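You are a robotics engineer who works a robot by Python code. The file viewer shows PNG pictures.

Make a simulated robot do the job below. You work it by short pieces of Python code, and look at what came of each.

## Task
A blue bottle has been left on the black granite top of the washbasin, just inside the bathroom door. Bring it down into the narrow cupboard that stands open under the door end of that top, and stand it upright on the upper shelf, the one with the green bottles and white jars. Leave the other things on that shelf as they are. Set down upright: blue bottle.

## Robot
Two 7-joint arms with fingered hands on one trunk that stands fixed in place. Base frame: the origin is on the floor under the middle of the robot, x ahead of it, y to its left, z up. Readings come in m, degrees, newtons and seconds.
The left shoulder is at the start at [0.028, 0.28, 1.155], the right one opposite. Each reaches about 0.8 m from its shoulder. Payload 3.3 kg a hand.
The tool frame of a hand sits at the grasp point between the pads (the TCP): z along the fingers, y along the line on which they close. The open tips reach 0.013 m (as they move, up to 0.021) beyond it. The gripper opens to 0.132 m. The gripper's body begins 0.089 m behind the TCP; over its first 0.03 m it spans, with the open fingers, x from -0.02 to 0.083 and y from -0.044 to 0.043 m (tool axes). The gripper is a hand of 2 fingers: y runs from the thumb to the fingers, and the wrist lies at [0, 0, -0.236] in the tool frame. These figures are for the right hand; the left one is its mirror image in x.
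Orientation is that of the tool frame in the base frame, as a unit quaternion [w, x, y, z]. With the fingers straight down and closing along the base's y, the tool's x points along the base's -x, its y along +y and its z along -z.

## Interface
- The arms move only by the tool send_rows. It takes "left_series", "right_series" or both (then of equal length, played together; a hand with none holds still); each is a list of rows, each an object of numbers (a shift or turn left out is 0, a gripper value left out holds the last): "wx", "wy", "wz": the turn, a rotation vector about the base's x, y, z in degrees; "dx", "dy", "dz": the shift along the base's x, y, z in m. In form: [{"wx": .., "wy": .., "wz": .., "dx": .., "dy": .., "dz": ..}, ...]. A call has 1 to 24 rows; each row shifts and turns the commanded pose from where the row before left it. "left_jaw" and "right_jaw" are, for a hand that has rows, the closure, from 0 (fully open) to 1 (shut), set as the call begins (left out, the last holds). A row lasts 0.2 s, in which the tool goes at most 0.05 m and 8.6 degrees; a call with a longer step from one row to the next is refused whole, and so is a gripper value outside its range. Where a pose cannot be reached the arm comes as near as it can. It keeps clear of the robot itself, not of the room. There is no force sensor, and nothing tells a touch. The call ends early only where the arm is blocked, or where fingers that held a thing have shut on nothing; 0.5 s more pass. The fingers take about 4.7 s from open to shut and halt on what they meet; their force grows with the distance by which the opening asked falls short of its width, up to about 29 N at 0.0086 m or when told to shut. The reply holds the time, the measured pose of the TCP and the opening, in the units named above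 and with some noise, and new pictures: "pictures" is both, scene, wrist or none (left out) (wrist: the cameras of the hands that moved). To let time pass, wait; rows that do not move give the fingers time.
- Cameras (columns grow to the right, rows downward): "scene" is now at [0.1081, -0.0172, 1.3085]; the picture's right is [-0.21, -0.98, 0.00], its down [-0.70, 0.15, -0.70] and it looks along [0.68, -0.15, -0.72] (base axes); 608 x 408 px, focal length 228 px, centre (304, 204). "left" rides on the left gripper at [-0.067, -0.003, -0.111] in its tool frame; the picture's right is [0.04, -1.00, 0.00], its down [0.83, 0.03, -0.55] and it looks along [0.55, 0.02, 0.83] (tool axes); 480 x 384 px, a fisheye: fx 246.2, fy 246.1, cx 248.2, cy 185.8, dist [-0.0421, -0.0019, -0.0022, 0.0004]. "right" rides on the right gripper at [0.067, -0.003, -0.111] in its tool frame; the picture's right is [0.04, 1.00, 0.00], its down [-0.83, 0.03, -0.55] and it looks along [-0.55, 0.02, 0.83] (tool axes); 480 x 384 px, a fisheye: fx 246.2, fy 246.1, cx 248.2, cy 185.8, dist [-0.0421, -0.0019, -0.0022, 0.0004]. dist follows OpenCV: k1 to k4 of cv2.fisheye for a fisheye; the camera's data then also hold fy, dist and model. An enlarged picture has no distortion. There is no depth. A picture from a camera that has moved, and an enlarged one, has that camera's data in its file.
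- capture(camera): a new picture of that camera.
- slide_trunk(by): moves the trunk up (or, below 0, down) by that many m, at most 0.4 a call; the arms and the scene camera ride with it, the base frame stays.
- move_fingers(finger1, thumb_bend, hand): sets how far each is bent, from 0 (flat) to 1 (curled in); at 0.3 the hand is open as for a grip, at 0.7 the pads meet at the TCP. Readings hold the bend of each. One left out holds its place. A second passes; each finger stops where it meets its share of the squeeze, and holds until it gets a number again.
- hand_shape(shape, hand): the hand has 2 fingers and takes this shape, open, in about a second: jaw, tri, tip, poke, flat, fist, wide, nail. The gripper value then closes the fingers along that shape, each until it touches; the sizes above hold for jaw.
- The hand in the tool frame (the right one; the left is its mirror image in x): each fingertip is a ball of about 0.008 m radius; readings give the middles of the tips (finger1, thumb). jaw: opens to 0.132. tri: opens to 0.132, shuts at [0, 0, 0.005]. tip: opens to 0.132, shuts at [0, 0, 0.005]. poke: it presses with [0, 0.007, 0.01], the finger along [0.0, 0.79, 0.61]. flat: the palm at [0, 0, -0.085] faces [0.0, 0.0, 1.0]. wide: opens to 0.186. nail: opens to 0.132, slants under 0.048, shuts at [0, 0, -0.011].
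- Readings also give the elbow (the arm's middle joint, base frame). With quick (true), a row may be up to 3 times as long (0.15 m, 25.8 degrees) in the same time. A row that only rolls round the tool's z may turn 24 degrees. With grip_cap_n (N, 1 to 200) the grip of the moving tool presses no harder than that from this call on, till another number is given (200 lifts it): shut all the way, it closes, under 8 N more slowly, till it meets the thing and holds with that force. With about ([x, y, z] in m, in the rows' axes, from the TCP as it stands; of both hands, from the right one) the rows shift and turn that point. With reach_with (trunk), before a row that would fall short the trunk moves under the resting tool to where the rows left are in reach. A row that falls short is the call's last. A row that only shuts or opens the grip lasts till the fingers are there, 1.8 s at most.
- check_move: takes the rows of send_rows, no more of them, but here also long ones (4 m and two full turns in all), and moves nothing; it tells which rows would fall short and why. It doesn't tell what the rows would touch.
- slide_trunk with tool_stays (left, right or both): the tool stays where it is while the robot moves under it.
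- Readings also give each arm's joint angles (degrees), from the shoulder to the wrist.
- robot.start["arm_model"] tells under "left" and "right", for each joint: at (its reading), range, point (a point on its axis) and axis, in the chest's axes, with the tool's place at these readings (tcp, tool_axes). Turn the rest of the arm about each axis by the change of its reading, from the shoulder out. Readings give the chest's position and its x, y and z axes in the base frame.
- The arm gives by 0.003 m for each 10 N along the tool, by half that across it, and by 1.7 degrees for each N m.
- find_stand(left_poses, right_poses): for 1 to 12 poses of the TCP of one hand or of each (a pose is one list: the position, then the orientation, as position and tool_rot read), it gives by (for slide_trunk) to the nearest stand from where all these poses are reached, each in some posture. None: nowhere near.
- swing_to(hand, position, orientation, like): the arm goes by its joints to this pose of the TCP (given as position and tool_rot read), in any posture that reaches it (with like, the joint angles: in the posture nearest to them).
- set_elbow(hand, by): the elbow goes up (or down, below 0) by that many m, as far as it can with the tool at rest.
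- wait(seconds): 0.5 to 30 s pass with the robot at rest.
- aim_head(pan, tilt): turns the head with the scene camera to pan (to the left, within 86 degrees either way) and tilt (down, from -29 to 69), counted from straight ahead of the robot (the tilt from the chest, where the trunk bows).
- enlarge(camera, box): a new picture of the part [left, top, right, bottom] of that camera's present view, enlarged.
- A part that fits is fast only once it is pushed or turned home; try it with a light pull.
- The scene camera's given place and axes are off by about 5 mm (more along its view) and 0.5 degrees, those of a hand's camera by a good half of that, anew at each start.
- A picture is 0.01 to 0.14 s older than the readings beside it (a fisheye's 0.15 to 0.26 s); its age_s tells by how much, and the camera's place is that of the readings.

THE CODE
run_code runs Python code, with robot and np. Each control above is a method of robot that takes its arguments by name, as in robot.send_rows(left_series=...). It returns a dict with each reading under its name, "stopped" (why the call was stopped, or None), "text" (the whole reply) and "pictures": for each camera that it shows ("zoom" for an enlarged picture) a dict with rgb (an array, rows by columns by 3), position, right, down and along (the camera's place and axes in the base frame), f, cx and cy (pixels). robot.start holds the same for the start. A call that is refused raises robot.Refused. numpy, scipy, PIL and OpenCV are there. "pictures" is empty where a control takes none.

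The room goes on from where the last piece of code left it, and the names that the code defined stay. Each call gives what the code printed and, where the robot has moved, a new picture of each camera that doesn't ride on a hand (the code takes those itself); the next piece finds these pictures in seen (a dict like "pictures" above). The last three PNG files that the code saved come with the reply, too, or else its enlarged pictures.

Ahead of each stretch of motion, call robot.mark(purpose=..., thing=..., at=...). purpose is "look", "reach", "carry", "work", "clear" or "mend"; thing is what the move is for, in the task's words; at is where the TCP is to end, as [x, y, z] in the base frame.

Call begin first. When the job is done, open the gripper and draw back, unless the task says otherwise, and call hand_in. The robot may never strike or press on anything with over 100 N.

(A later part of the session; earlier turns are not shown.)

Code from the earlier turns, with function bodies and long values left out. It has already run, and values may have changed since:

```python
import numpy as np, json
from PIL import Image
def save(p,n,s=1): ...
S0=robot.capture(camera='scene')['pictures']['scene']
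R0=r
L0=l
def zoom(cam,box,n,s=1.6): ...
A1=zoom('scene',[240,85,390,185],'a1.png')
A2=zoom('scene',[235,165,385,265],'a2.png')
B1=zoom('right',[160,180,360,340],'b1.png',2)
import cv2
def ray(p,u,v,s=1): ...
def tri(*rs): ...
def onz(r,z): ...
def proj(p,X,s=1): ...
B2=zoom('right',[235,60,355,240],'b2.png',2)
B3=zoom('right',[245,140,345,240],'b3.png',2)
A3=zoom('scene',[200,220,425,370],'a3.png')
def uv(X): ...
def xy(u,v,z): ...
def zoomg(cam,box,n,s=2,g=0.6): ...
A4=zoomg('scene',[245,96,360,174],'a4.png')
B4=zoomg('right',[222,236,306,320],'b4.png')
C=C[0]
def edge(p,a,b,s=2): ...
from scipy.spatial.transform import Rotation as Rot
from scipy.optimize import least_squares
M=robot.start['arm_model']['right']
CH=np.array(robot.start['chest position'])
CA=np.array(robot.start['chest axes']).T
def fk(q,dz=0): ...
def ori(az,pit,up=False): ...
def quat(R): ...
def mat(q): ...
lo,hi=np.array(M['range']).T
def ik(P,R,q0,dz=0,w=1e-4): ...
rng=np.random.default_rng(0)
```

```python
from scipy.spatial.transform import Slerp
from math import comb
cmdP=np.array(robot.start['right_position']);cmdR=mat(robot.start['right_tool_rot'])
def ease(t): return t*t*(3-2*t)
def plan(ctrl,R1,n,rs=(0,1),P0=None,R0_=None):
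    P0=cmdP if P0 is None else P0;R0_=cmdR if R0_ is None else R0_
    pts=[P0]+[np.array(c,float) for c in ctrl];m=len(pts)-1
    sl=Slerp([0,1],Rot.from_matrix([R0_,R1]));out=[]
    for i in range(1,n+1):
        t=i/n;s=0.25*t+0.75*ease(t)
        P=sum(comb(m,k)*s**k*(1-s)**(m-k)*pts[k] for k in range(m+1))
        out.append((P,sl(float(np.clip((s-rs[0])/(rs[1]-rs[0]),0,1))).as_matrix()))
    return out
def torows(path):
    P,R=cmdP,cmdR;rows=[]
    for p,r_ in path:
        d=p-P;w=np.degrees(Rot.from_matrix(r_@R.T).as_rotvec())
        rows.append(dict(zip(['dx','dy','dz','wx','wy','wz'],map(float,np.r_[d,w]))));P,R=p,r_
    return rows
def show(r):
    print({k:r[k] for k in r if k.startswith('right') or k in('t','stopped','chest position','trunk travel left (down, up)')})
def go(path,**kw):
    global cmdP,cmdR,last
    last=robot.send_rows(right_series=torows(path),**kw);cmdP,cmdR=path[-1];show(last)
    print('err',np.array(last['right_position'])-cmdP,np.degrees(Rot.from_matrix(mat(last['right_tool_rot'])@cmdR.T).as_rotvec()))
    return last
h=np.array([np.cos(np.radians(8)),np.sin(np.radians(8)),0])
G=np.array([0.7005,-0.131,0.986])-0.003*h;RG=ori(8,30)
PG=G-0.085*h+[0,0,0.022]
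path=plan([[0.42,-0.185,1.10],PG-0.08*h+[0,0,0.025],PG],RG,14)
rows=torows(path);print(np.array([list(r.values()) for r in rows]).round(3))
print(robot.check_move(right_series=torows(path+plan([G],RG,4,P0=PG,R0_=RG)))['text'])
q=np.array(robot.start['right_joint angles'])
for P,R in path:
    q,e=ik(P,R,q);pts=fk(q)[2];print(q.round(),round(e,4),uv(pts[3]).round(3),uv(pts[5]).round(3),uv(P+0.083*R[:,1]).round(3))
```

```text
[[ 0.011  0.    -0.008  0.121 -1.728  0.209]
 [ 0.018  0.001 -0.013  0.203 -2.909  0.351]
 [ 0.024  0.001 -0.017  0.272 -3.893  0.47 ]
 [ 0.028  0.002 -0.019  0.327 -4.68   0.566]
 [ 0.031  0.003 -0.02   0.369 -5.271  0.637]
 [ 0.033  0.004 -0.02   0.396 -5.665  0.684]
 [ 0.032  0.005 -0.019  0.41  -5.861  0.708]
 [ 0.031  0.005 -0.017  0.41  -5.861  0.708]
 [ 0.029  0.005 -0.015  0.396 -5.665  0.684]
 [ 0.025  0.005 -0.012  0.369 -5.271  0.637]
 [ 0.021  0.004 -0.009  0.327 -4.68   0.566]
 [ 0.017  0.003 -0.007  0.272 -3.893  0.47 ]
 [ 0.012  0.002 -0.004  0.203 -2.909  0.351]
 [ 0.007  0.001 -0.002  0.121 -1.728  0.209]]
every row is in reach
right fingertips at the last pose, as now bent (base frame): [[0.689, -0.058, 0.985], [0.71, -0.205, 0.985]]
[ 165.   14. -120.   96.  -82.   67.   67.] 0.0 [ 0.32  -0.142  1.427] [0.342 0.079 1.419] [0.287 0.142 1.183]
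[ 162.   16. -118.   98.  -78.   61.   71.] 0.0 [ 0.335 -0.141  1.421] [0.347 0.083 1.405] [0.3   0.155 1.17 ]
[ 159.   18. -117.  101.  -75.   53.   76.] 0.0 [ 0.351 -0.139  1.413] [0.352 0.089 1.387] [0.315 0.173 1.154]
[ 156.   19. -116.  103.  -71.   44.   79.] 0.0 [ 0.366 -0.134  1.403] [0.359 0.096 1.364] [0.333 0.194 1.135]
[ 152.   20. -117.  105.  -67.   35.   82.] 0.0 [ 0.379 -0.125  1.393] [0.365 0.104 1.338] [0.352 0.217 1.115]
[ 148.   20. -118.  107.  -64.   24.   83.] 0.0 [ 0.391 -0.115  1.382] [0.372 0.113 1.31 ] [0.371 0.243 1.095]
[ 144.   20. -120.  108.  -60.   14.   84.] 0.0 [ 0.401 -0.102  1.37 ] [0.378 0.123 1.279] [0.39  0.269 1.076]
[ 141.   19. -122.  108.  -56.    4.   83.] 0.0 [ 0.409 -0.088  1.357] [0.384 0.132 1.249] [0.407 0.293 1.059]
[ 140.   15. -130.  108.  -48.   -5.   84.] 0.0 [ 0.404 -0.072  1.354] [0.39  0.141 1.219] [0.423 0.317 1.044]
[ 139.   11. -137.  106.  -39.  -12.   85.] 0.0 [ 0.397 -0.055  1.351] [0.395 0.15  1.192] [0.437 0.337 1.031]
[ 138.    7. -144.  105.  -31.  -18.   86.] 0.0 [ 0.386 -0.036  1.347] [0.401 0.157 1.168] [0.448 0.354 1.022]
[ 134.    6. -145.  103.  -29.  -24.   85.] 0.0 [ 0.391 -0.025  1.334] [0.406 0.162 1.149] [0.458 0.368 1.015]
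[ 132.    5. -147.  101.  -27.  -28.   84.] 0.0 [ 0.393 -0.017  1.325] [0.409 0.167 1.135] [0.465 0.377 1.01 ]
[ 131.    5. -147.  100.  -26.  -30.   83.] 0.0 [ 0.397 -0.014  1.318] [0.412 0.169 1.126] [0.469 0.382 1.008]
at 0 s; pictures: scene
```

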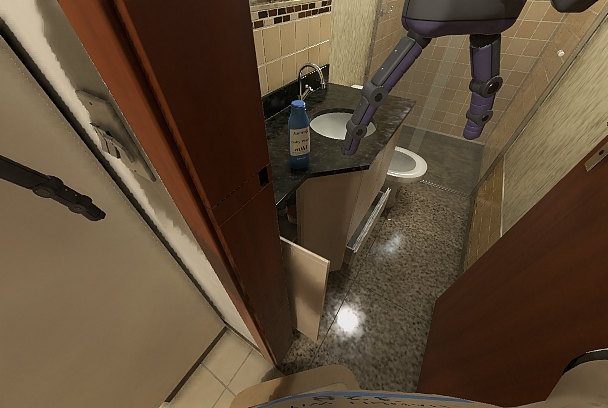

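```python
robot.mark(purpose='reach',thing='blue bottle',at=G.tolist())
go(path)
R1=robot.capture(camera='right')['pictures']['right']
from PIL import ImageDraw
def over(p,pts,n,s=2,g=0.7,flip=False):
    im=Image.fromarray((255*(p['rgb']/255.)**g).astype(np.uint8));im=im.resize((int(im.width*s),int(im.height*s)),Image.LANCZOS)
    d=ImageDraw.Draw(im)
    if len(pts):
        for a,b in proj(p,np.array(pts),s): d.ellipse([a-2,b-2,a+2,b+2],fill=(255,0,0))
    im.save(n)
side=np.array([-h[1],h[0],0]);C0=np.array([0.7005,-0.131,0])
over(R1,[C0+[0,0,z]+sg*w*side for z,w in [(0.875,.032),(0.955,.0328),(1.02,.0297),(1.05,.019),(1.066,.019)] for sg in(-1,1)],'r1.png')
```

```text
{'stopped': None, 't': 4.0, 'right_position': [0.6115, -0.1435, 1.0094], 'right_tool_rot': [0.498, -0.06, 0.865, 0.035], 'right_finger_gap': 0.132, 'right_shape': 'jaw', 'right_bend': [0.3, 0.3], 'right_fingertips': [[0.0001, 0.0739, 0.0049], [-0.0001, -0.0744, 0.0048]], 'right_joint angles': [120.6, 18.0, -125.6, 101.0, -40.7, -35.7, 69.8], 'right_elbow': [0.2843, -0.3488, 1.2741], "right joints allow a turn about the tool's z of": [300.0, -250.0], 'trunk travel left (down, up)': [-0.436, 0.325], 'chest position': [0.0128, 0.0003, 1.1549]}
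err [-0.0019 -0.0003  0.0014] [ 0.0258  0.1418 -0.0381]
at 4 s; pictures: scene, r1.png
```

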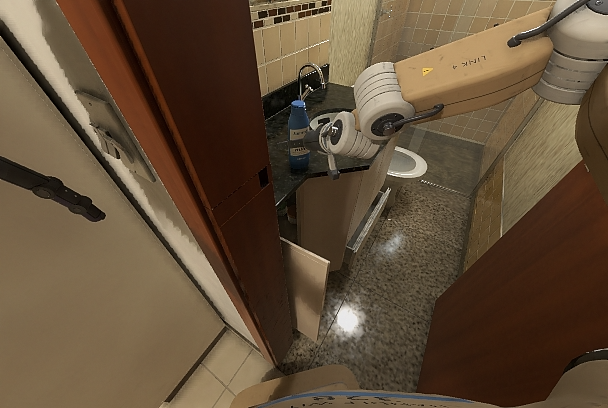

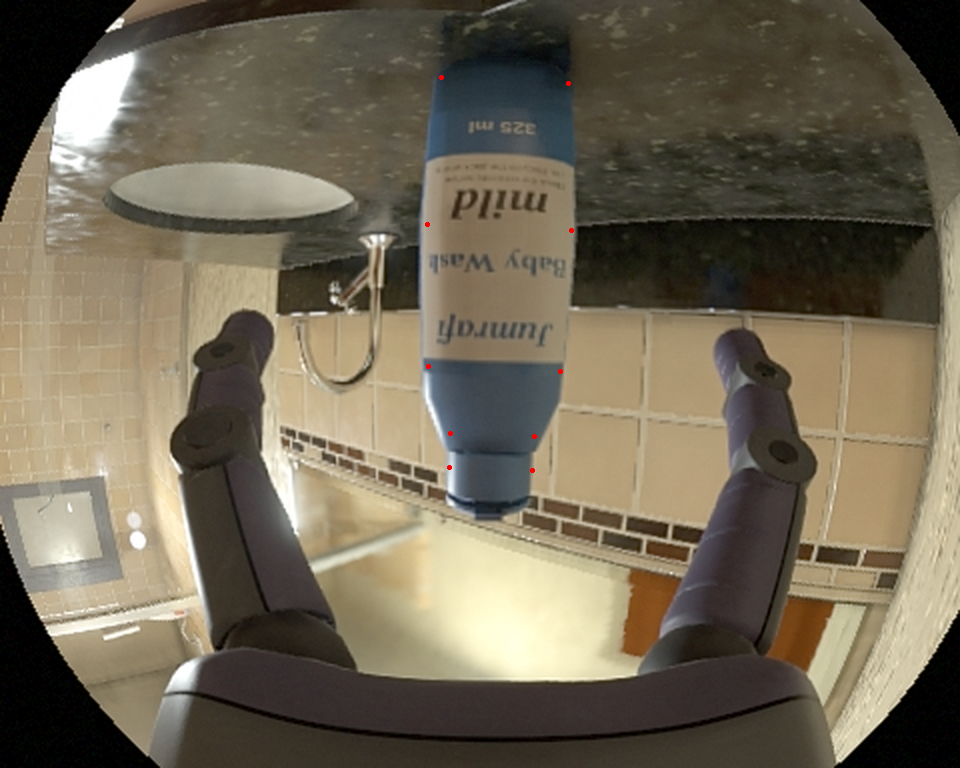

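```python
B5=zoomg('right',[130,15,370,270],'b5.png',2,0.7)
print({k:v for k,v in B5.items() if k!='rgb'})
A6=zoomg('scene',[270,50,450,190],'a6.png',1.6,0.8)
```

```text
{'position': array([ 0.484 , -0.1649,  1.0081]), 'right': array([-0.1571,  0.987 , -0.0349]), 'down': array([-0.0647,  0.0249,  0.9976]), 'along': array([0.9854, 0.159 , 0.06  ]), 'f': 345.5, 'cx': 235.1, 'cy': 342.1, 'age_s': 0.215}
at 4 s; pictures: b5.png, a6.png
```

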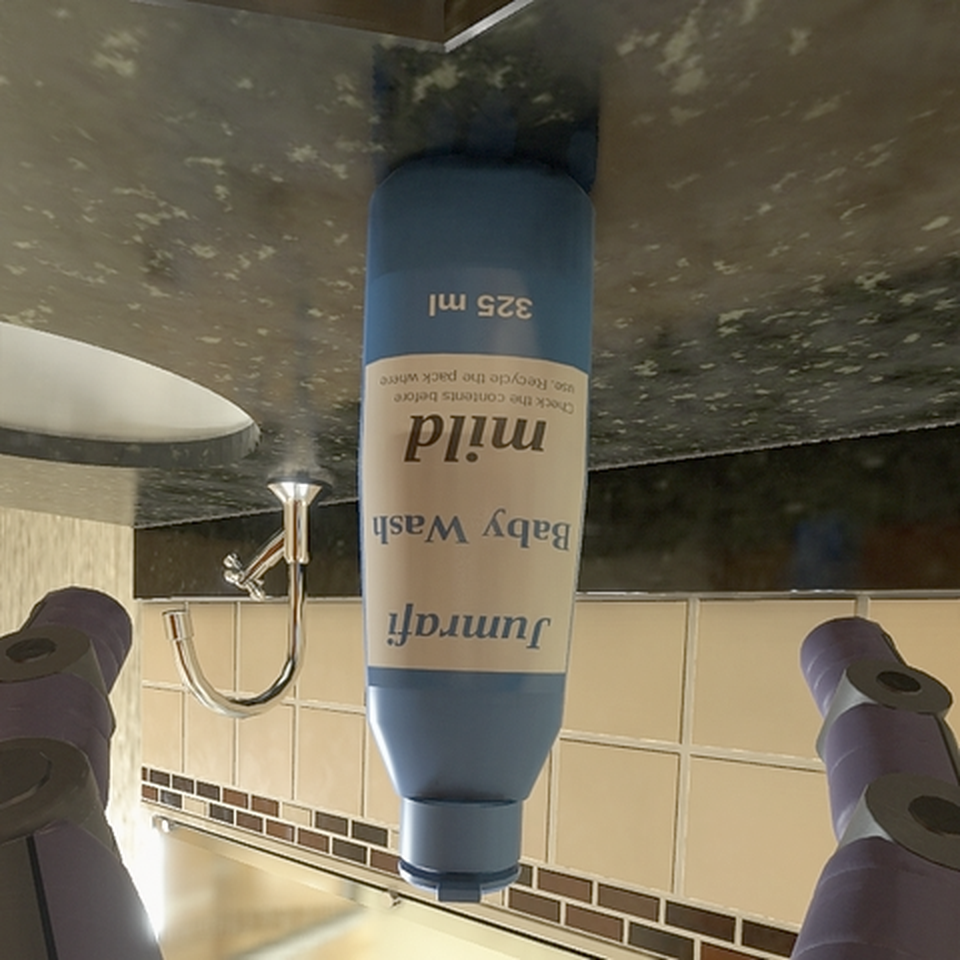

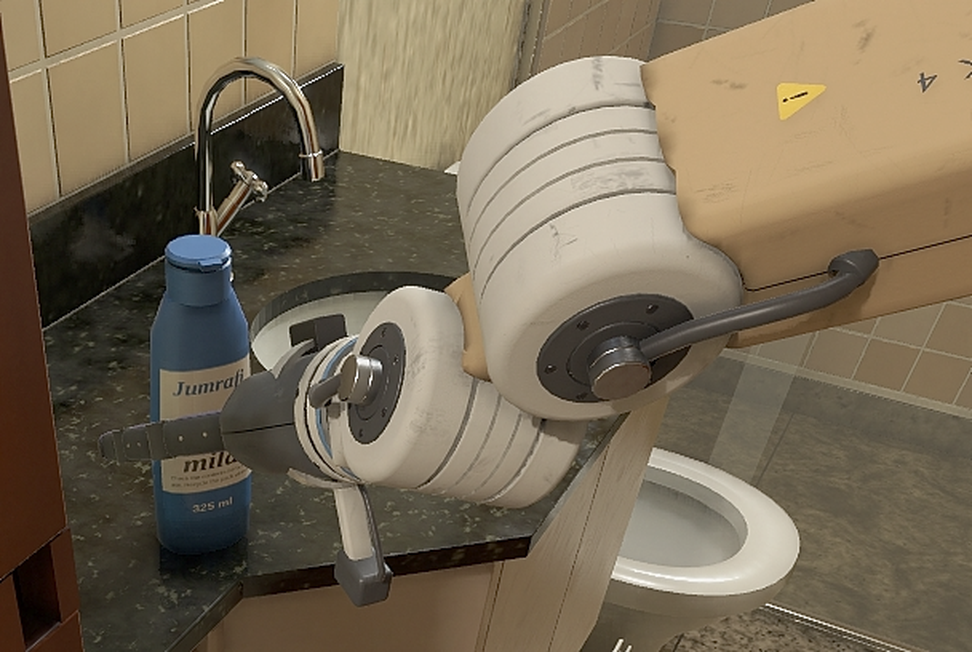

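```python
print('i dot',tri(ray(B5,473,457,2),ray(B4,450,291,2)))
print('corner',tri(ray(B5,446,52,2),ray(B1,447,289,2)),tri(ray(B5,446,52,2),ray(B3,112,858,2)))
print('l of ml',tri(ray(B5,433,304,2),ray(B4,401,161,2)))
print('tab',tri(ray(B5,459,901,2),ray(B4,488,791,2)))
print('label top mid',tri(ray(B5,467,670,2),ray(B4,470,507,2)))
print('base front',tri(ray(B5,478,154,2),ray(B4,446,47,2)))
print('faucet base',tri(ray(B5,296,483,2),ray(B4,132,850,2)))
for x in (0.69,0.695,0.70):
    C=np.array([x,-0.1318,1.066])
    print(x,[edge(B5,*q) for q in [(359,480),(588,480),(401,830),(521,830),(367,700),(565,700),(369,210),(595,210)]])
    print('   ',[edge(B4,*q) for q in [(330,380),(599,380),(399,760),(582,760)]],onz(ray(B4,494,860,2),1.069))
```

```text
i dot (array([ 0.6615, -0.1376,  0.9607]), [0.0001, 0.0001])
corner (array([ 0.6143, -0.1523,  0.9024]), [0.0001, 0.0001]) (array([ 0.6175, -0.1517,  0.8998]), [0.0004, 0.0004])
l of ml (array([ 0.6575, -0.1488,  0.9259]), [0.0007, 0.0007])
tab (array([ 0.6601, -0.137 ,  1.076 ]), [0.0006, 0.0006])
label top mid (array([ 0.6626, -0.1366,  1.0151]), [0.0006, 0.0006])
base front (array([ 0.6552, -0.1377,  0.8906]), [0.0023, 0.0023])
faucet base (array([ 1.0789, -0.2191,  0.8818]), [0.0016, 0.0016])
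0.69 [(0.0347, np.float64(0.962)), (0.0325, np.float64(0.96)), (0.0196, np.float64(1.065)), (0.017, np.float64(1.064)), (0.0308, np.float64(1.026)), (0.0286, np.float64(1.024)), (0.0338, np.float64(0.887)), (0.0311, np.float64(0.884))]
    [(0.0324, np.float64(0.964)), (0.0315, np.float64(0.967)), (0.0188, np.float64(1.054)), (0.0186, np.float64(1.055))] [ 0.6998 -0.1313  1.069 ]
0.695 [(0.0347, np.float64(0.961)), (0.034, np.float64(0.959)), (0.0192, np.float64(1.067)), (0.0182, np.float64(1.066)), (0.0307, np.float64(1.026)), (0.03, np.float64(1.024)), (0.0338, np.float64(0.884)), (0.0326, np.float64(0.881))]
    [(0.0321, np.float64(0.96)), (0.0324, np.float64(0.964)), (0.0184, np.float64(1.051)), (0.0194, np.float64(1.053))] [ 0.6998 -0.1313  1.069 ]
0.7 [(0.0348, np.float64(0.96)), (0.0356, np.float64(0.957)), (0.0189, np.float64(1.068)), (0.0194, np.float64(1.067)), (0.0306, np.float64(1.027)), (0.0315, np.float64(1.025)), (0.0338, np.float64(0.881)), (0.0341, np.float64(0.878))]
    [(0.0319, np.float64(0.956)), (0.0334, np.float64(0.96)), (0.018, np.float64(1.048)), (0.0202, np.float64(1.05))] [ 0.6998 -0.1313  1.069 ]
at 4 s; pictures: none, as the robot has not moved
```

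```python
def rect(p,O,e1,e2,n1,n2,res):
    I,J=np.meshgrid(np.arange(n1),np.arange(n2));X=O+I[...,None]*res*np.array(e1)+J[...,None]*res*np.array(e2)
    m=proj(p,X.reshape(-1,3)).reshape(n2,n1,2).astype(np.float32)
    g=cv2.cvtColor(p['rgb'].astype(np.uint8),cv2.COLOR_RGB2GRAY).astype(np.float32)
    im=cv2.remap(g,m[...,0],m[...,1],cv2.INTER_CUBIC,borderValue=-1000)
    return im,m
def match(p1,p2,O,e1,e2,n1,n2,res,hw=14,sr=30,step=16,th=0.72):
    a,ma=rect(p1,O,e1,e2,n1,n2,res);b,mb=rect(p2,O,e1,e2,n1,n2,res)
    va,vb=a>=0,b>=0
    def hp(x):
        x=np.log(np.clip(x,0,255)+15);return cv2.GaussianBlur(x,(0,0),1.2)-cv2.GaussianBlur(x,(0,0),6)
    a,b=hp(a),hp(b);out=[]
    for j in range(hw,n2-hw,step):
        for i in range(hw,n1-hw,step):
            if not va[j-hw:j+hw+1,i-hw:i+hw+1].all():continue
            T=a[j-hw:j+hw+1,i-hw:i+hw+1];gy,gx=np.gradient(T);ev=np.linalg.eigvalsh(np.cov(gx.ravel(),gy.ravel()))
            if ev[0]<0.2*ev[1]:continue
            j0,i0=max(0,j-hw-sr),max(0,i-hw-sr);Sg=b[j0:j+hw+sr+1,i0:i+hw+sr+1]
            c=cv2.matchTemplate(Sg,T,cv2.TM_CCOEFF_NORMED);y,x=np.unravel_index(c.argmax(),c.shape)
            if c[y,x]<th or y in(0,c.shape[0]-1) or x in(0,c.shape[1]-1):continue
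            jj,ii=j0+y+hw,i0+x+hw
            if not vb[jj-hw:jj+hw+1,ii-hw:ii+hw+1].all():continue
            dx=.5*(c[y,x-1]-c[y,x+1])/(c[y,x-1]-2*c[y,x]+c[y,x+1]);dy=.5*(c[y-1,x]-c[y+1,x])/(c[y-1,x]-2*c[y,x]+c[y+1,x])
            q=mb[jj,ii]+dx*(mb[jj,ii+1]-mb[jj,ii])+dy*(mb[jj+1,ii]-mb[jj,ii])
            out.append((ma[j,i],q,(i,j),(ii+dx,jj+dy)))
    if len(out)>=6:
        _,inl=cv2.estimateAffine2D(np.float32([o[2] for o in out]),np.float32([o[3] for o in out]),ransacReprojThreshold=2.5)
        print(len(out),int(inl.sum()));return [o for o,k in zip(out,inl.ravel()) if k]
    print('few',len(out));return []
B6=robot.enlarge(camera='right',box=[270,5,440,130])['pictures']['zoom']
B7=robot.enlarge(camera='right',box=[70,5,230,130])['pictures']['zoom']
ex,ey,ez=np.eye(3)
obs=[]
for nm,p1,c1,p2,c2,args in [
 ('floor',A3,'s',B2,'h',(np.array([0.25,-0.5,0]),ex,ey,220,250,0.002)),
 ('top',A1,'s',B1,'h',(np.array([0.55,-0.42,0.88]),ex,ey,240,280,0.0015)),
 ('top',B5,'h',B1,'h',(np.array([0.55,-0.42,0.88]),ex,ey,240,360,0.0015)),
 ('top',B6,'h',B1,'h',(np.array([0.55,-0.15,0.88]),ex,ey,200,200,0.0015)),
 ('top',B7,'h',B1,'h',(np.array([0.55,-0.42,0.88]),ex,ey,200,200,0.0015)),
 ('top',B7,'h',A1,'s',(np.array([0.55,-0.42,0.88]),ex,ey,200,200,0.0015)),
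 ]:
    for o in match(p1,p2,*args): obs.append((nm,[(p1,c1,ray(p1,*o[0])),(p2,c2,ray(p2,*o[1]))]))
for a,b,c in [((597,531),(450,291),(473,457)),((509,404),(568,447),(548,619)),((661,354),(375,491),(391,640)),((492,497),(581,351),(570,524)),((679,456),(346,362),(373,515)),((636,644),(401,161),(433,304))]:
    obs.append(('free',[(A4,'s',ray(A4,*a,2)),(B4,'h',ray(B4,*b,2)),(B5,'h',ray(B5,*c,2))]))
def corr(p,c,r,x):
    k=0 if c=='s' else 6;Cm=np.stack([p['right'],p['down'],p['along']],1)
    w=Cm@x[k+3:k+6];d=r[1]+np.cross(w,r[1])
    return r[0]+Cm@x[k:k+3],d/np.linalg.norm(d)
def resid(x):
    out=[]
    for nm,vs in obs:
        rs=[corr(*v,x) for v in vs]
        if nm=='free':X=tri(*rs)[0]
        else:
            z={'floor':0,'top':x[12],'shelf':x[13]}[nm];X=np.mean([onz(r,z) for r in rs],0)
        for o,d in rs: out+=list(np.cross((X-o)/np.linalg.norm(X-o),d)/0.002)
    return np.r_[out,x[:12]/np.array([.005,.005,.008,.009,.009,.009,.003,.003,.004,.005,.005,.005]),(x[13]-0.53)/1]
sol=least_squares(resid,np.r_[np.zeros(12),0.88,0.53],loss='soft_l1');X_=sol.x
print(X_,np.sqrt(np.mean(sol.fun**2)));print(np.sqrt(np.diag(np.linalg.inv(sol.jac.T@sol.jac))))
for nm,vs in obs[-6:]:print(tri(*[corr(*v,X_) for v in vs]))
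def cr(p,c,a,b,s=2): return corr(p,c,ray(p,a,b,s),X_)
print('cap',tri(cr(A4,'s',562,70),cr(B4,'h',494,860)))
```

```text
36 36
44 36
58 55
73 73
28 27
19 19
[ 0.0037 -0.003  -0.0136 -0.0031 -0.0004  0.0062  0.0016  0.0024 -0.0007
 -0.0041 -0.0006  0.0019  0.8856  0.53  ] 0.1815734992085816
[0.0034 0.0031 0.0022 0.0025 0.0026 0.0016 0.0032 0.0022 0.0013 0.0021
 0.0007 0.0008 0.0031 1.    ]
(array([ 0.6663, -0.1359,  0.9625]), [0.0004, 0.0005, 0.0007])
(array([ 0.6656, -0.113 ,  1.004 ]), [0.0001, 0.0005, 0.0004])
(array([ 0.6713, -0.1551,  1.011 ]), [0.0006, 0.0007, 0.0003])
(array([ 0.6666, -0.1075,  0.9777]), [0.0008, 0.0007, 0.0006])
(array([ 0.6735, -0.1608,  0.9779]), [0.0005, 0.0004, 0.0003])
(array([ 0.6655, -0.1469,  0.9248]), [0.0004, 0.0006, 0.0002])
cap (array([ 0.6838, -0.1326,  1.0816]), [0.0003, 0.0003])
at 4 s; pictures: 022_zoom.png, 023_zoom.png
```

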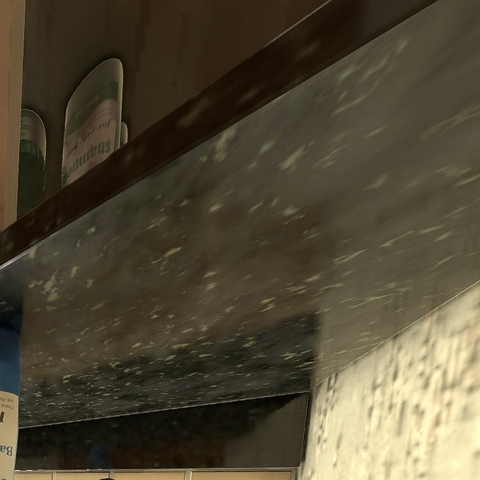

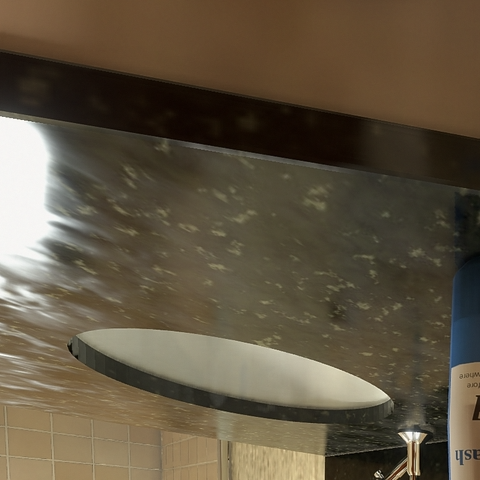

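```python
zt=X_[12]
def edge2(p,c,a,b,s=2):
    o,d=cr(p,c,a,b,s);t=((C-o)[:2]@d[:2])/(d[:2]@d[:2]);X=o+t*d;return round(float(np.linalg.norm((X-C)[:2])),4),float(round(X[2],3))
for x in (0.683,0.687,0.691):
    C=np.array([x,-0.1328,1.08])
    print(x,[edge2(B5,'h',*q) for q in [(359,480),(588,480),(401,830),(521,830)]],[edge2(B4,'h',*q) for q in [(330,380),(599,380),(399,760),(582,760)]],[edge2(A4,'s',*q) for q in [(456,480),(686,480),(491,140),(637,140)]])
print('base front',onz(cr(B5,'h',478,154),zt),onz(cr(B4,'h',446,47),zt))
def T2(*a):
    X,e=tri(*a);return X.round(4),uv(X).round(4),e
print('door outer',T2(cr(A3,'s',554,183,1.6),cr(B2,'h',346,323)))
print('door inner',T2(cr(A3,'s',562,181,1.6),cr(B2,'h',320,343)))
print('door inner line',[uv(onz(cr(B2,'h',a,b),0.855)) for a,b in [(320,343),(603,648)]])
print('top edge',[uv(onz(cr(B2,'h',a,b),zt)) for a,b in [(263,903),(667,640)]],onz(cr(B2,'h',263,903),zt),onz(cr(B1,'h',128,279),zt))
def onv(r,v):
    o,d=uv(r[0]),uv(r[1]);return o+d*(v-o[1])/d[1]
for v in (0.36,0.37,0.38):
    print('right post',v,[onv(cr(B3,'h',a,b),v) for a,b in [(216,730),(172,300)]],[onv(cr(A2,'s',a,b,1.6),v) for a,b in [(395,170),(406,510)]])
for z in (0.48,0.5,0.52,0.54,0.56):
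  print('shelf edge',z,[uv(onz(cr(B3,'h',a,b),z)) for a,b in [(182,293),(492,52)]],[uv(onz(cr(A2,'s',a,b,1.6),z)) for a,b in [(402,461),(366,499)]])
  print('    green',[uv(onz(cr(B3,'h',a,b),z)) for a,b in [(455,464),(372,513),(245,553)]],[uv(onz(cr(B6,'h',a,b,1),z)) for a,b in [(112,58),(74,93),(28,109)]], 'orange jar',[uv(onz(cr(A2,'s',a,b,1.6),z)) for a,b in [(385,383),(346,358)]])
```

```text
0.683 [(0.0321, 0.967), (0.033, 0.964), (0.0176, 1.067), (0.0179, 1.066)] [(0.0309, 0.975), (0.0316, 0.978), (0.0176, 1.063), (0.019, 1.064)] [(0.0322, 0.971), (0.0318, 0.97), (0.0184, 1.065), (0.0181, 1.064)]
0.687 [(0.0321, 0.966), (0.0342, 0.964), (0.0174, 1.068), (0.0189, 1.067)] [(0.0307, 0.972), (0.0324, 0.975), (0.0173, 1.061), (0.0197, 1.062)] [(0.0316, 0.968), (0.0328, 0.967), (0.0177, 1.063), (0.019, 1.063)]
0.691 [(0.0321, 0.965), (0.0355, 0.963), (0.0171, 1.069), (0.0198, 1.068)] [(0.0305, 0.969), (0.0331, 0.973), (0.017, 1.058), (0.0203, 1.06)] [(0.0311, 0.966), (0.0337, 0.965), (0.0171, 1.062), (0.0199, 1.061)]
base front [ 0.667  -0.1364  0.8856] [ 0.667  -0.1333  0.8856]
door outer (array([ 0.3501, -0.1306,  0.8529]), array([0.3399, 0.1552, 0.8529]), [0.0013, 0.0013])
door inner (array([ 0.3629, -0.1393,  0.8325]), array([0.3551, 0.1581, 0.8325]), [0.0004, 0.0004])
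door inner line [array([0.3522, 0.1524, 0.855 ]), array([0.3459, 0.3536, 0.855 ])]
top edge [array([0.5551, 0.3458, 0.8856]), array([0.3194, 0.3469, 0.8856])] [ 0.637  -0.1481  0.8856] [ 0.6367 -0.3492  0.8856]
right post 0.36 [array([0.5282, 0.36  , 0.845 ]), array([0.5274, 0.36  , 0.6087])] [array([0.5104, 0.36  , 0.8413]), array([0.5079, 0.36  , 0.5609])]
right post 0.37 [array([0.5353, 0.37  , 0.8311]), array([0.5345, 0.37  , 0.5877])] [array([0.5245, 0.37  , 0.8255]), array([0.5219, 0.37  , 0.5359])]
right post 0.38 [array([0.5424, 0.38  , 0.8173]), array([0.5416, 0.38  , 0.5668])] [array([0.5386, 0.38  , 0.8097]), array([0.5359, 0.38  , 0.5108])]
shelf edge 0.48 [array([0.5654, 0.4217, 0.48  ]), array([0.4   , 0.4214, 0.48  ])] [array([0.5856, 0.4172, 0.48  ]), array([0.546 , 0.4203, 0.48  ])]
    green [array([0.5323, 0.5748, 0.48  ]), array([0.5771, 0.5709, 0.48  ]), array([0.6351, 0.5487, 0.48  ])] [array([0.5274, 0.5723, 0.48  ]), array([0.5721, 0.5726, 0.48  ]), array([0.6282, 0.5499, 0.48  ])] orange jar [array([0.6372, 0.4665, 0.48  ]), array([0.6415, 0.5043, 0.48  ])]
shelf edge 0.5 [array([0.5588, 0.4121, 0.5   ]), array([0.3974, 0.4118, 0.5   ])] [array([0.5737, 0.4086, 0.5   ]), array([0.535 , 0.4117, 0.5   ])]
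    green [array([0.5265, 0.5615, 0.5   ]), array([0.5702, 0.5577, 0.5   ]), array([0.6268, 0.5361, 0.5   ])] [array([0.5247, 0.5593, 0.5   ]), array([0.5677, 0.5595, 0.5   ]), array([0.6217, 0.5377, 0.5   ])] orange jar [array([0.624 , 0.4568, 0.5   ]), array([0.6282, 0.4937, 0.5   ])]
shelf edge 0.52 [array([0.5522, 0.4026, 0.52  ]), array([0.3947, 0.4023, 0.52  ])] [array([0.5617, 0.4001, 0.52  ]), array([0.524, 0.403, 0.52 ])]
    green [array([0.5206, 0.5482, 0.52  ]), array([0.5633, 0.5445, 0.52  ]), array([0.6185, 0.5235, 0.52  ])] [array([0.5221, 0.5462, 0.52  ]), array([0.5634, 0.5464, 0.52  ]), array([0.6153, 0.5255, 0.52  ])] orange jar [array([0.6109, 0.447 , 0.52  ]), array([0.615 , 0.4831, 0.52  ])]
shelf edge 0.54 [array([0.5455, 0.393 , 0.54  ]), array([0.3921, 0.3928, 0.54  ])] [array([0.5498, 0.3915, 0.54  ]), array([0.513 , 0.3944, 0.54  ])]
    green [array([0.5148, 0.535 , 0.54  ]), array([0.5563, 0.5314, 0.54  ]), array([0.6102, 0.5109, 0.54  ])] [array([0.5194, 0.5332, 0.54  ]), array([0.559 , 0.5334, 0.54  ]), array([0.6088, 0.5133, 0.54  ])] orange jar [array([0.5977, 0.4373, 0.54  ]), array([0.6017, 0.4724, 0.54  ])]
shelf edge 0.56 [array([0.5389, 0.3835, 0.56  ]), array([0.3895, 0.3832, 0.56  ])] [array([0.5379, 0.3829, 0.56  ]), array([0.502 , 0.3857, 0.56  ])]
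    green [array([0.509 , 0.5217, 0.56  ]), array([0.5494, 0.5182, 0.56  ]), array([0.6018, 0.4982, 0.56  ])] [array([0.5168, 0.5201, 0.56  ]), array([0.5547, 0.5203, 0.56  ]), array([0.6024, 0.5011, 0.56  ])] orange jar [array([0.5846, 0.4275, 0.56  ]), array([0.5884, 0.4618, 0.56  ])]
at 4 s; pictures: none, as the robot has not moved
```

```python
G=np.array([0.685,-0.1325,0.997])-0.002*h
robot.mark(purpose='reach',thing='blue bottle',at=G.tolist())
go(plan([G],ori(7.5,30),5),right_jaw=0.25,grip_cap_n=20)
go([(cmdP,cmdR)],right_jaw=1.0)
R2=robot.capture(camera='right')['pictures']['right'];over(R2,[],'r2.png')
A7=zoomg('scene',[255,90,385,180],'a7.png',1.6,0.7)
```

```text
{'stopped': None, 't': 5.5, 'right_position': [0.6807, -0.1328, 0.9989], 'right_tool_rot': [0.499, -0.056, 0.864, 0.029], 'right_finger_gap': 0.0971, 'right_shape': 'jaw', 'right_bend': [0.4, 0.41], 'right_fingertips': [[0.0004, 0.0572, 0.0047], [0.0003, -0.0571, 0.0047]], 'right_joint angles': [111.8, 12.6, -123.1, 78.1, -34.2, -27.6, 56.7], 'right_elbow': [0.3061, -0.3212, 1.2383], "right joints allow a turn about the tool's z of": [280.0, -240.0], 'trunk travel left (down, up)': [-0.436, 0.325], 'chest position': [0.0128, 0.0002, 1.1539]}
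err [-0.0023 -0.      0.0019] [-0.3289 -0.0384 -0.2743]
{'stopped': None, 't': 8.3, 'right_position': [0.6808, -0.133, 0.9991], 'right_tool_rot': [0.5, -0.057, 0.864, 0.031], 'right_finger_gap': 0.0469, 'right_shape': 'jaw', 'right_bend': [0.57, 0.55], 'right_fingertips': [[-0.0003, 0.0283, 0.0053], [-0.0001, -0.0334, 0.0043]], 'right_joint angles': [111.8, 12.6, -123.1, 78.2, -34.2, -27.7, 56.7], 'right_elbow': [0.3061, -0.3212, 1.2383], "right joints allow a turn about the tool's z of": [280.0, -240.0], 'trunk travel left (down, up)': [-0.436, 0.325], 'chest position': [0.0129, 0.0002, 1.1539]}
err [-0.0022 -0.0002  0.0021] [-0.1814 -0.1281 -0.0646]
at 8 s; pictures: scene, r2.png, a7.png
```

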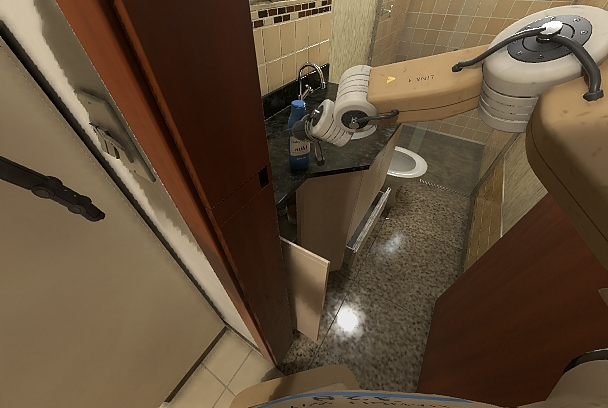

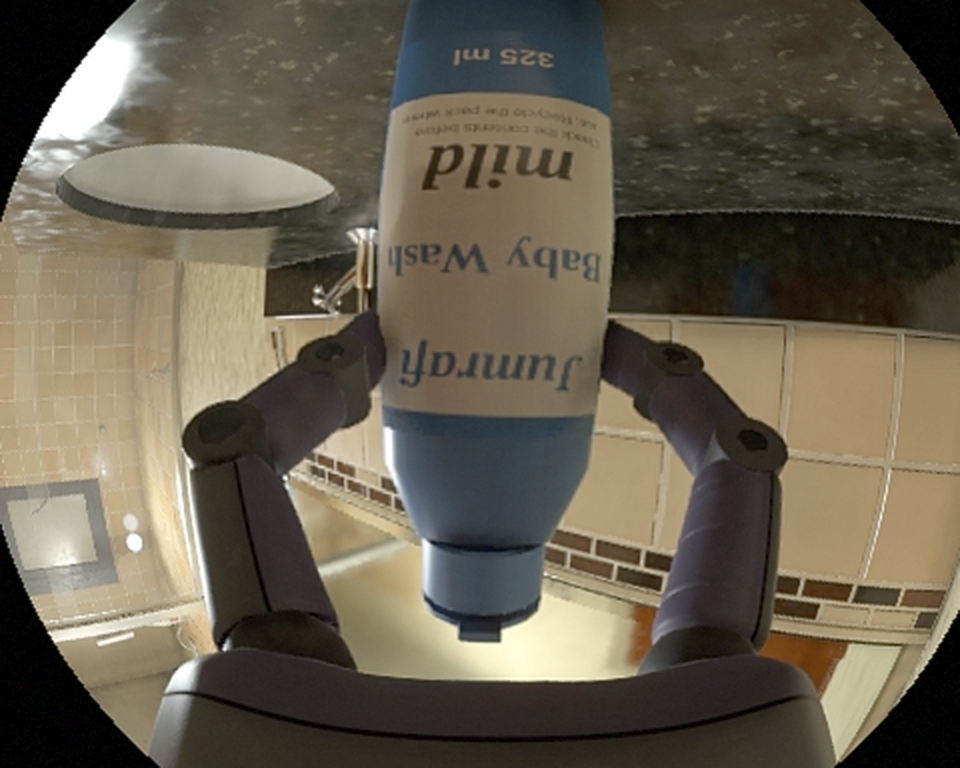

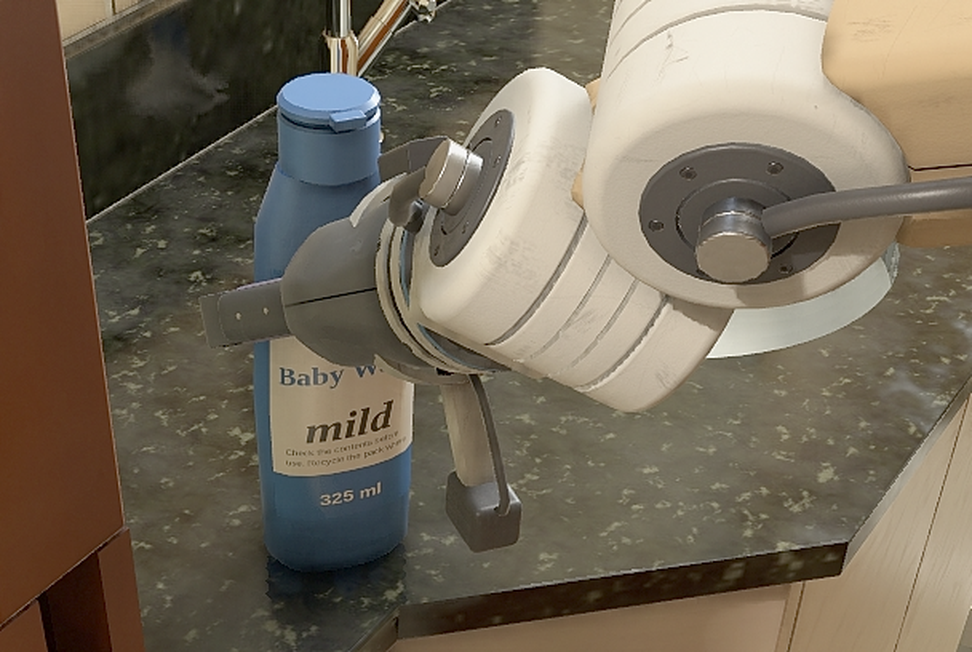

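```python
B8=zoomg('right',[100,5,400,330],'b8.png',2,0.7);print({k:v for k,v in B8.items() if k!='rgb'})
B9=zoomg('right',[140,100,360,260],'b9.png',2,0.6)
LP=np.array([tri(*[corr(*v,X_) for v in vs])[0] for nm,vs in obs[-6:]])
print('cap before/after',onz(cr(A4,'s',562,70),1.081),onz(cr(A7,'s',328,93,1.6),1.081))
print('base before/after',onz(cr(A4,'s',545,764),zt),onz(cr(A7,'s',315,573,1.6),zt))
for P,a,b in [(LP[0],(487,189),(351,407)),(LP[5],(457,58),(379,487))]:
    print(P,tri(cr(R2,'h',*a),cr(A7,'s',*b,1.6)))
print('tab',tri(cr(R2,'h',480,640),cr(A7,'s',349,124,1.6)),tri(cr(B5,'h',459,901),cr(A4,'s',594,111)))
```

```text
{'position': array([ 0.5543, -0.1515,  0.9961]), 'right': array([-0.1479,  0.9882, -0.0384]), 'down': array([-0.0682,  0.0286,  0.9973]), 'along': array([0.9867, 0.1501, 0.0632]), 'f': 234.9, 'cx': 235.4, 'cy': 283.6, 'age_s': 0.197}
cap before/after [ 0.6847 -0.1329  1.081 ] [ 0.6827 -0.1324  1.081 ]
base before/after [ 0.6662 -0.1195  0.8856] [ 0.6662 -0.119   0.8856]
[ 0.6663 -0.1359  0.9625] (array([ 0.6708, -0.1365,  0.9613]), [0.0003, 0.0003])
[ 0.6655 -0.1469  0.9248] (array([ 0.6632, -0.1465,  0.9269]), [0.0003, 0.0003])
tab (array([ 0.6632, -0.1355,  1.0777]), [0.0003, 0.0003]) (array([ 0.6616, -0.1359,  1.0801]), [0.0, 0.0])
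at 8 s; pictures: b8.png, b9.png
```

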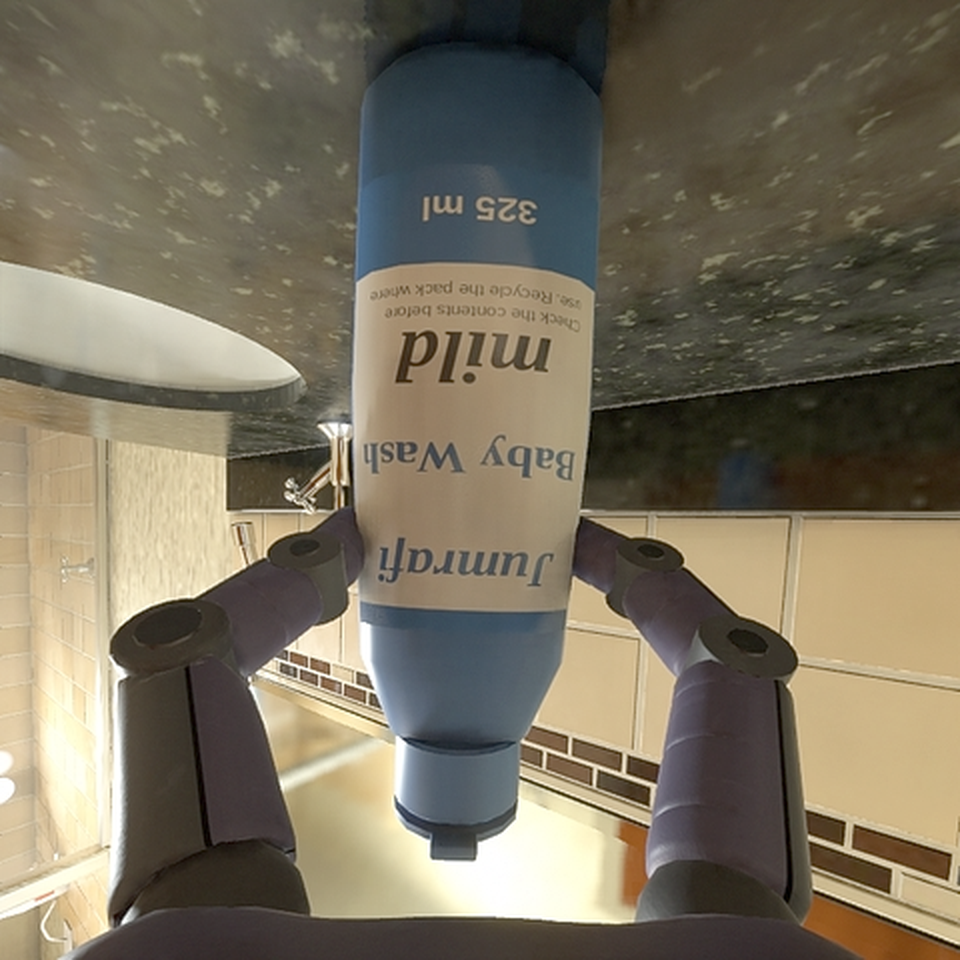

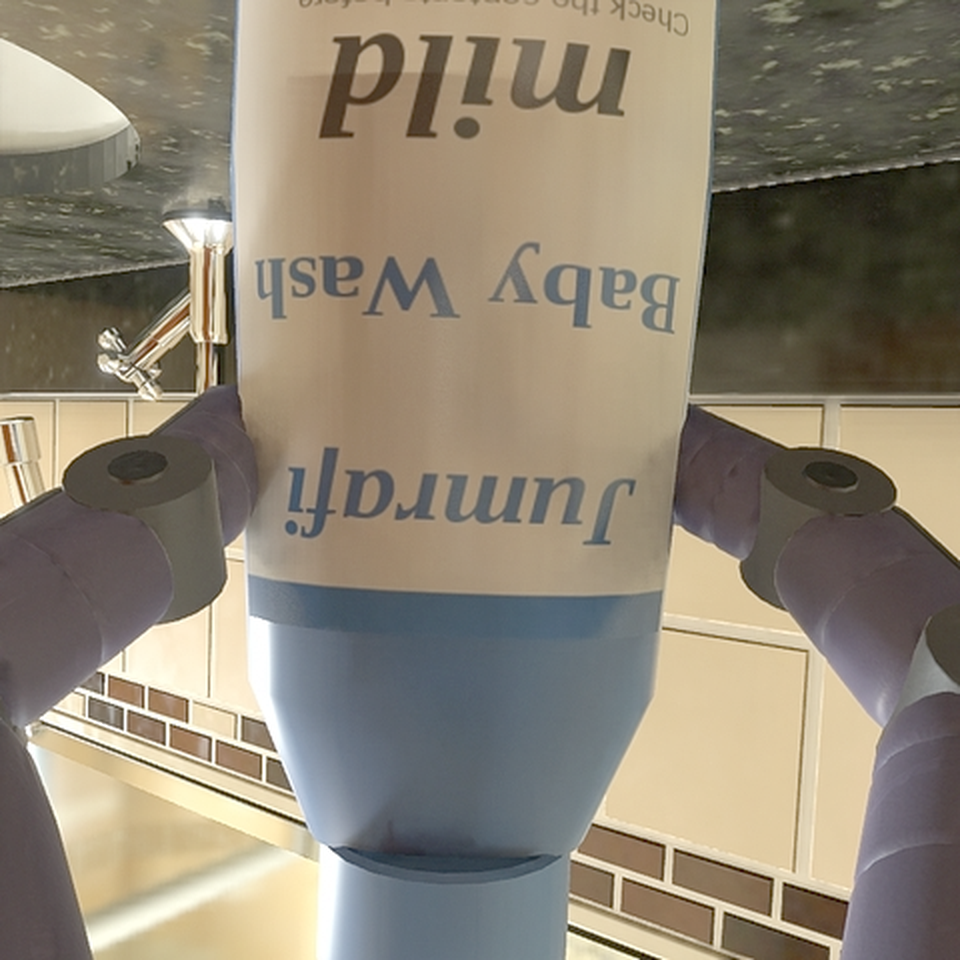

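```python
GP=np.array(last['right_position']);GR=mat(last['right_tool_rot'])
robot.mark(purpose='carry',thing='blue bottle',at=xy(0.445,0.465,0.645).tolist())
go(plan([cmdP+[0,0,0.02],cmdP+[-0.008,0,0.025]],cmdR,3))
B10=zoomg('right',[100,5,400,330],'b10.png',2,0.7)
R3=robot.capture(camera='right')['pictures']['right']
Pm=np.array(last['right_position']);Rm=mat(last['right_tool_rot'])
for a,b in [(184,437),(787,452)]:
    o,d=cr(R3,'h',a,b);o=Rm.T@(o-Pm);d=Rm.T@d;print('knuckle',[o+d*(x-o[0])/d[0] for x in (0.011,0.014)])
```

```text
{'stopped': None, 't': 9.4, 'right_position': [0.6741, -0.1331, 1.0222], 'right_tool_rot': [0.5, -0.057, 0.864, 0.031], 'right_finger_gap': 0.0469, 'right_shape': 'jaw', 'right_bend': [0.57, 0.55], 'right_fingertips': [[-0.0003, 0.0283, 0.0053], [-0.0001, -0.0334, 0.0043]], 'right_joint angles': [114.9, 13.8, -120.9, 80.9, -38.1, -27.0, 58.0], 'right_elbow': [0.3, -0.3254, 1.2527], "right joints allow a turn about the tool's z of": [280.0, -250.0], 'trunk travel left (down, up)': [-0.436, 0.325], 'chest position': [0.0133, 0.0001, 1.1538]}
err [-0.0009 -0.0003  0.0002] [-0.1814 -0.1281 -0.0646]
knuckle [array([ 0.011 , -0.0547, -0.0593]), array([ 0.014 , -0.0516, -0.0624])]
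knuckle [array([ 0.011 ,  0.0544, -0.0583]), array([ 0.014 ,  0.0512, -0.0615])]
at 9 s; pictures: scene, b10.png
```

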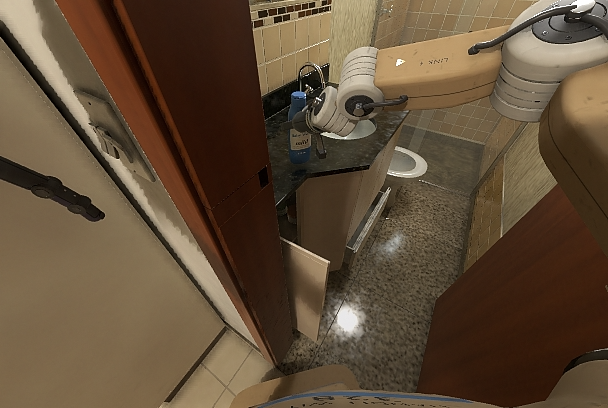

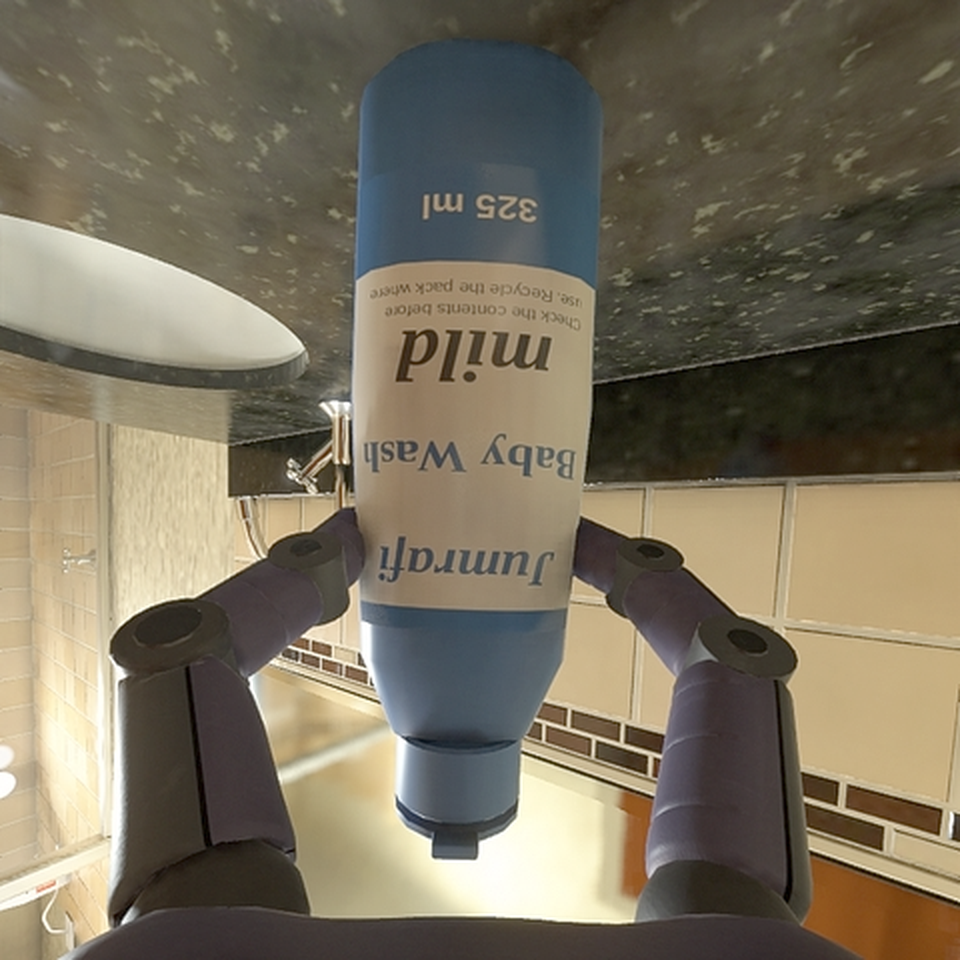

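```python
F=xy(0.465,0.28,1.005);RF=ori(50,30)
path=plan([xy(0.47,0.285,1.03),F],RF,10)
print(robot.check_move(right_series=torows(path))['text'])
def axes(q):
    R=np.eye(3);out=[]
    for i in range(7):
        a=np.array(M['axis'][i]);out.append(CA@R@a);R=R@Rot.from_rotvec(a*np.radians(q[i]-M['at'][i])).as_matrix()
    return out
q=np.array(last['right_joint angles'])
for P,R in path+plan([xy(0.445,0.465,0.965)],RF,4,P0=F,R0_=RF):
    q,e=ik(P,R,q);pts=fk(q)[2];ax=axes(q);print(uv(P).round(3),q.round(),round(e,4),'el',uv(pts[3]).round(3),'j5',uv(pts[4]).round(3),uv(ax[4]).round(2),'j6',uv(pts[5]).round(3),uv(ax[5]).round(2))
print(robot.find_stand(right_poses=[[*xy(0.465,0.28,0.685),*quat(RF)],[*xy(0.445,0.465,0.64),*quat(RF)]])['text'])
q=np.array(last['right_joint angles']);pts=fk(q)[2];ax=axes(q)
A8=robot.enlarge(camera='scene',box=[270,50,450,170])['pictures']['zoom']
over(A8,[pts[k]+t*ax[k] for k in(4,5) for t in np.arange(-0.08,0.081,0.02)],'a8.png',1.6)
```

```text
every row is in reach
right fingertips at the last pose, as now bent (base frame): [[0.505, -0.109, 1.004], [0.552, -0.15, 1.004]]
[0.562 0.375 1.023] [ 116.   15. -123.   84.  -35.  -27.   57.] 0.0 el [ 0.446 -0.026  1.256] j5 [0.433 0.164 1.196] [0.84 0.34 0.43] j6 [0.443 0.208 1.141] [-0.53  0.71  0.47]
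[0.547 0.36  1.024] [ 118.   19. -123.   91.  -33.  -28.   56.] 0.0 el [ 0.455 -0.046  1.262] j5 [0.433 0.142 1.197] [0.83 0.39 0.4 ] j6 [0.438 0.186 1.142] [-0.55  0.68  0.49]
[0.529 0.342 1.024] [ 119.   24. -124.   99.  -29.  -29.   52.] 0.0 el [ 0.465 -0.07   1.267] j5 [0.434 0.115 1.196] [0.83 0.43 0.36] j6 [0.434 0.16  1.142] [-0.56  0.64  0.53]
[0.51  0.324 1.023] [ 121.   30. -125.  106.  -25.  -28.   46.] 0.0 el [ 0.475 -0.096  1.267] j5 [0.439 0.087 1.194] [0.84 0.45 0.31] j6 [0.433 0.134 1.142] [-0.54  0.59  0.6 ]
[0.494 0.308 1.022] [ 121.   35. -127.  111.  -20.  -26.   39.] 0.0 el [ 0.483 -0.12   1.264] j5 [0.447 0.061 1.189] [0.86 0.44 0.27] j6 [0.437 0.112 1.14 ] [-0.49  0.55  0.67]
[0.481 0.296 1.019] [ 121.   39. -128.  113.  -15.  -22.   31.] 0.0 el [ 0.489 -0.141  1.258] j5 [0.457 0.041 1.182] [0.88 0.41 0.23] j6 [0.444 0.095 1.137] [-0.44  0.51  0.74]
[0.473 0.288 1.015] [ 123.   41. -133.  114.   -9.  -16.   26.] 0.0 el [ 0.49  -0.152  1.26 ] j5 [0.468 0.028 1.175] [0.9  0.37 0.23] j6 [0.455 0.084 1.133] [-0.4   0.49  0.78]
[0.468 0.283 1.011] [ 122.   42. -133.  113.   -6.  -11.   21.] 0.0 el [ 0.493 -0.16   1.253] j5 [0.478 0.02  1.168] [0.92 0.33 0.21] j6 [0.466 0.078 1.129] [-0.35  0.47  0.81]
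[0.466 0.281 1.007] [ 123.   42. -136.  111.   -2.   -6.   18.] 0.0 el [ 0.493 -0.161  1.254] j5 [0.487 0.017 1.163] [0.93 0.3  0.21] j6 [0.476 0.076 1.125] [-0.34  0.46  0.82]
[0.465 0.28  1.005] [ 122.   43. -136.  110.   -1.   -3.   16.] 0.0 el [ 0.494 -0.162  1.251] j5 [0.492 0.016 1.16 ] [0.94 0.28 0.21] j6 [0.483 0.076 1.123] [-0.32  0.45  0.83]
[0.461 0.313 0.998] [ 118.   36. -134.  104.   -1.   -4.   19.] 0.0 el [ 0.491 -0.127  1.246] j5 [0.489 0.05  1.153] [0.92 0.3  0.24] j6 [0.479 0.109 1.116] [-0.36  0.44  0.82]
[0.455 0.372 0.985] [ 112.   26. -130.   91.   -1.   -2.   22.] 0.0 el [ 0.479 -0.07   1.23 ] j5 [0.481 0.108 1.139] [0.91 0.3  0.3 ] j6 [0.473 0.169 1.103] [-0.41  0.43  0.81]
[0.449 0.432 0.972] [ 105.   16. -125.   74.   -4.    2.   22.] 0.0 el [ 0.458 -0.018  1.202] j5 [0.47  0.166 1.125] [0.91 0.24 0.34] j6 [0.466 0.228 1.09 ] [-0.42  0.43  0.8 ]
[0.445 0.465 0.965] [ 101.    9. -125.   62.   -4.    6.   23.] 0.0 el [0.437 0.012 1.185] j5 [0.461 0.198 1.116] [0.9  0.18 0.39] j6 [0.463 0.261 1.083] [-0.43  0.42  0.8 ]
by: -0.4
at 9 s; pictures: scene, a8.png
```

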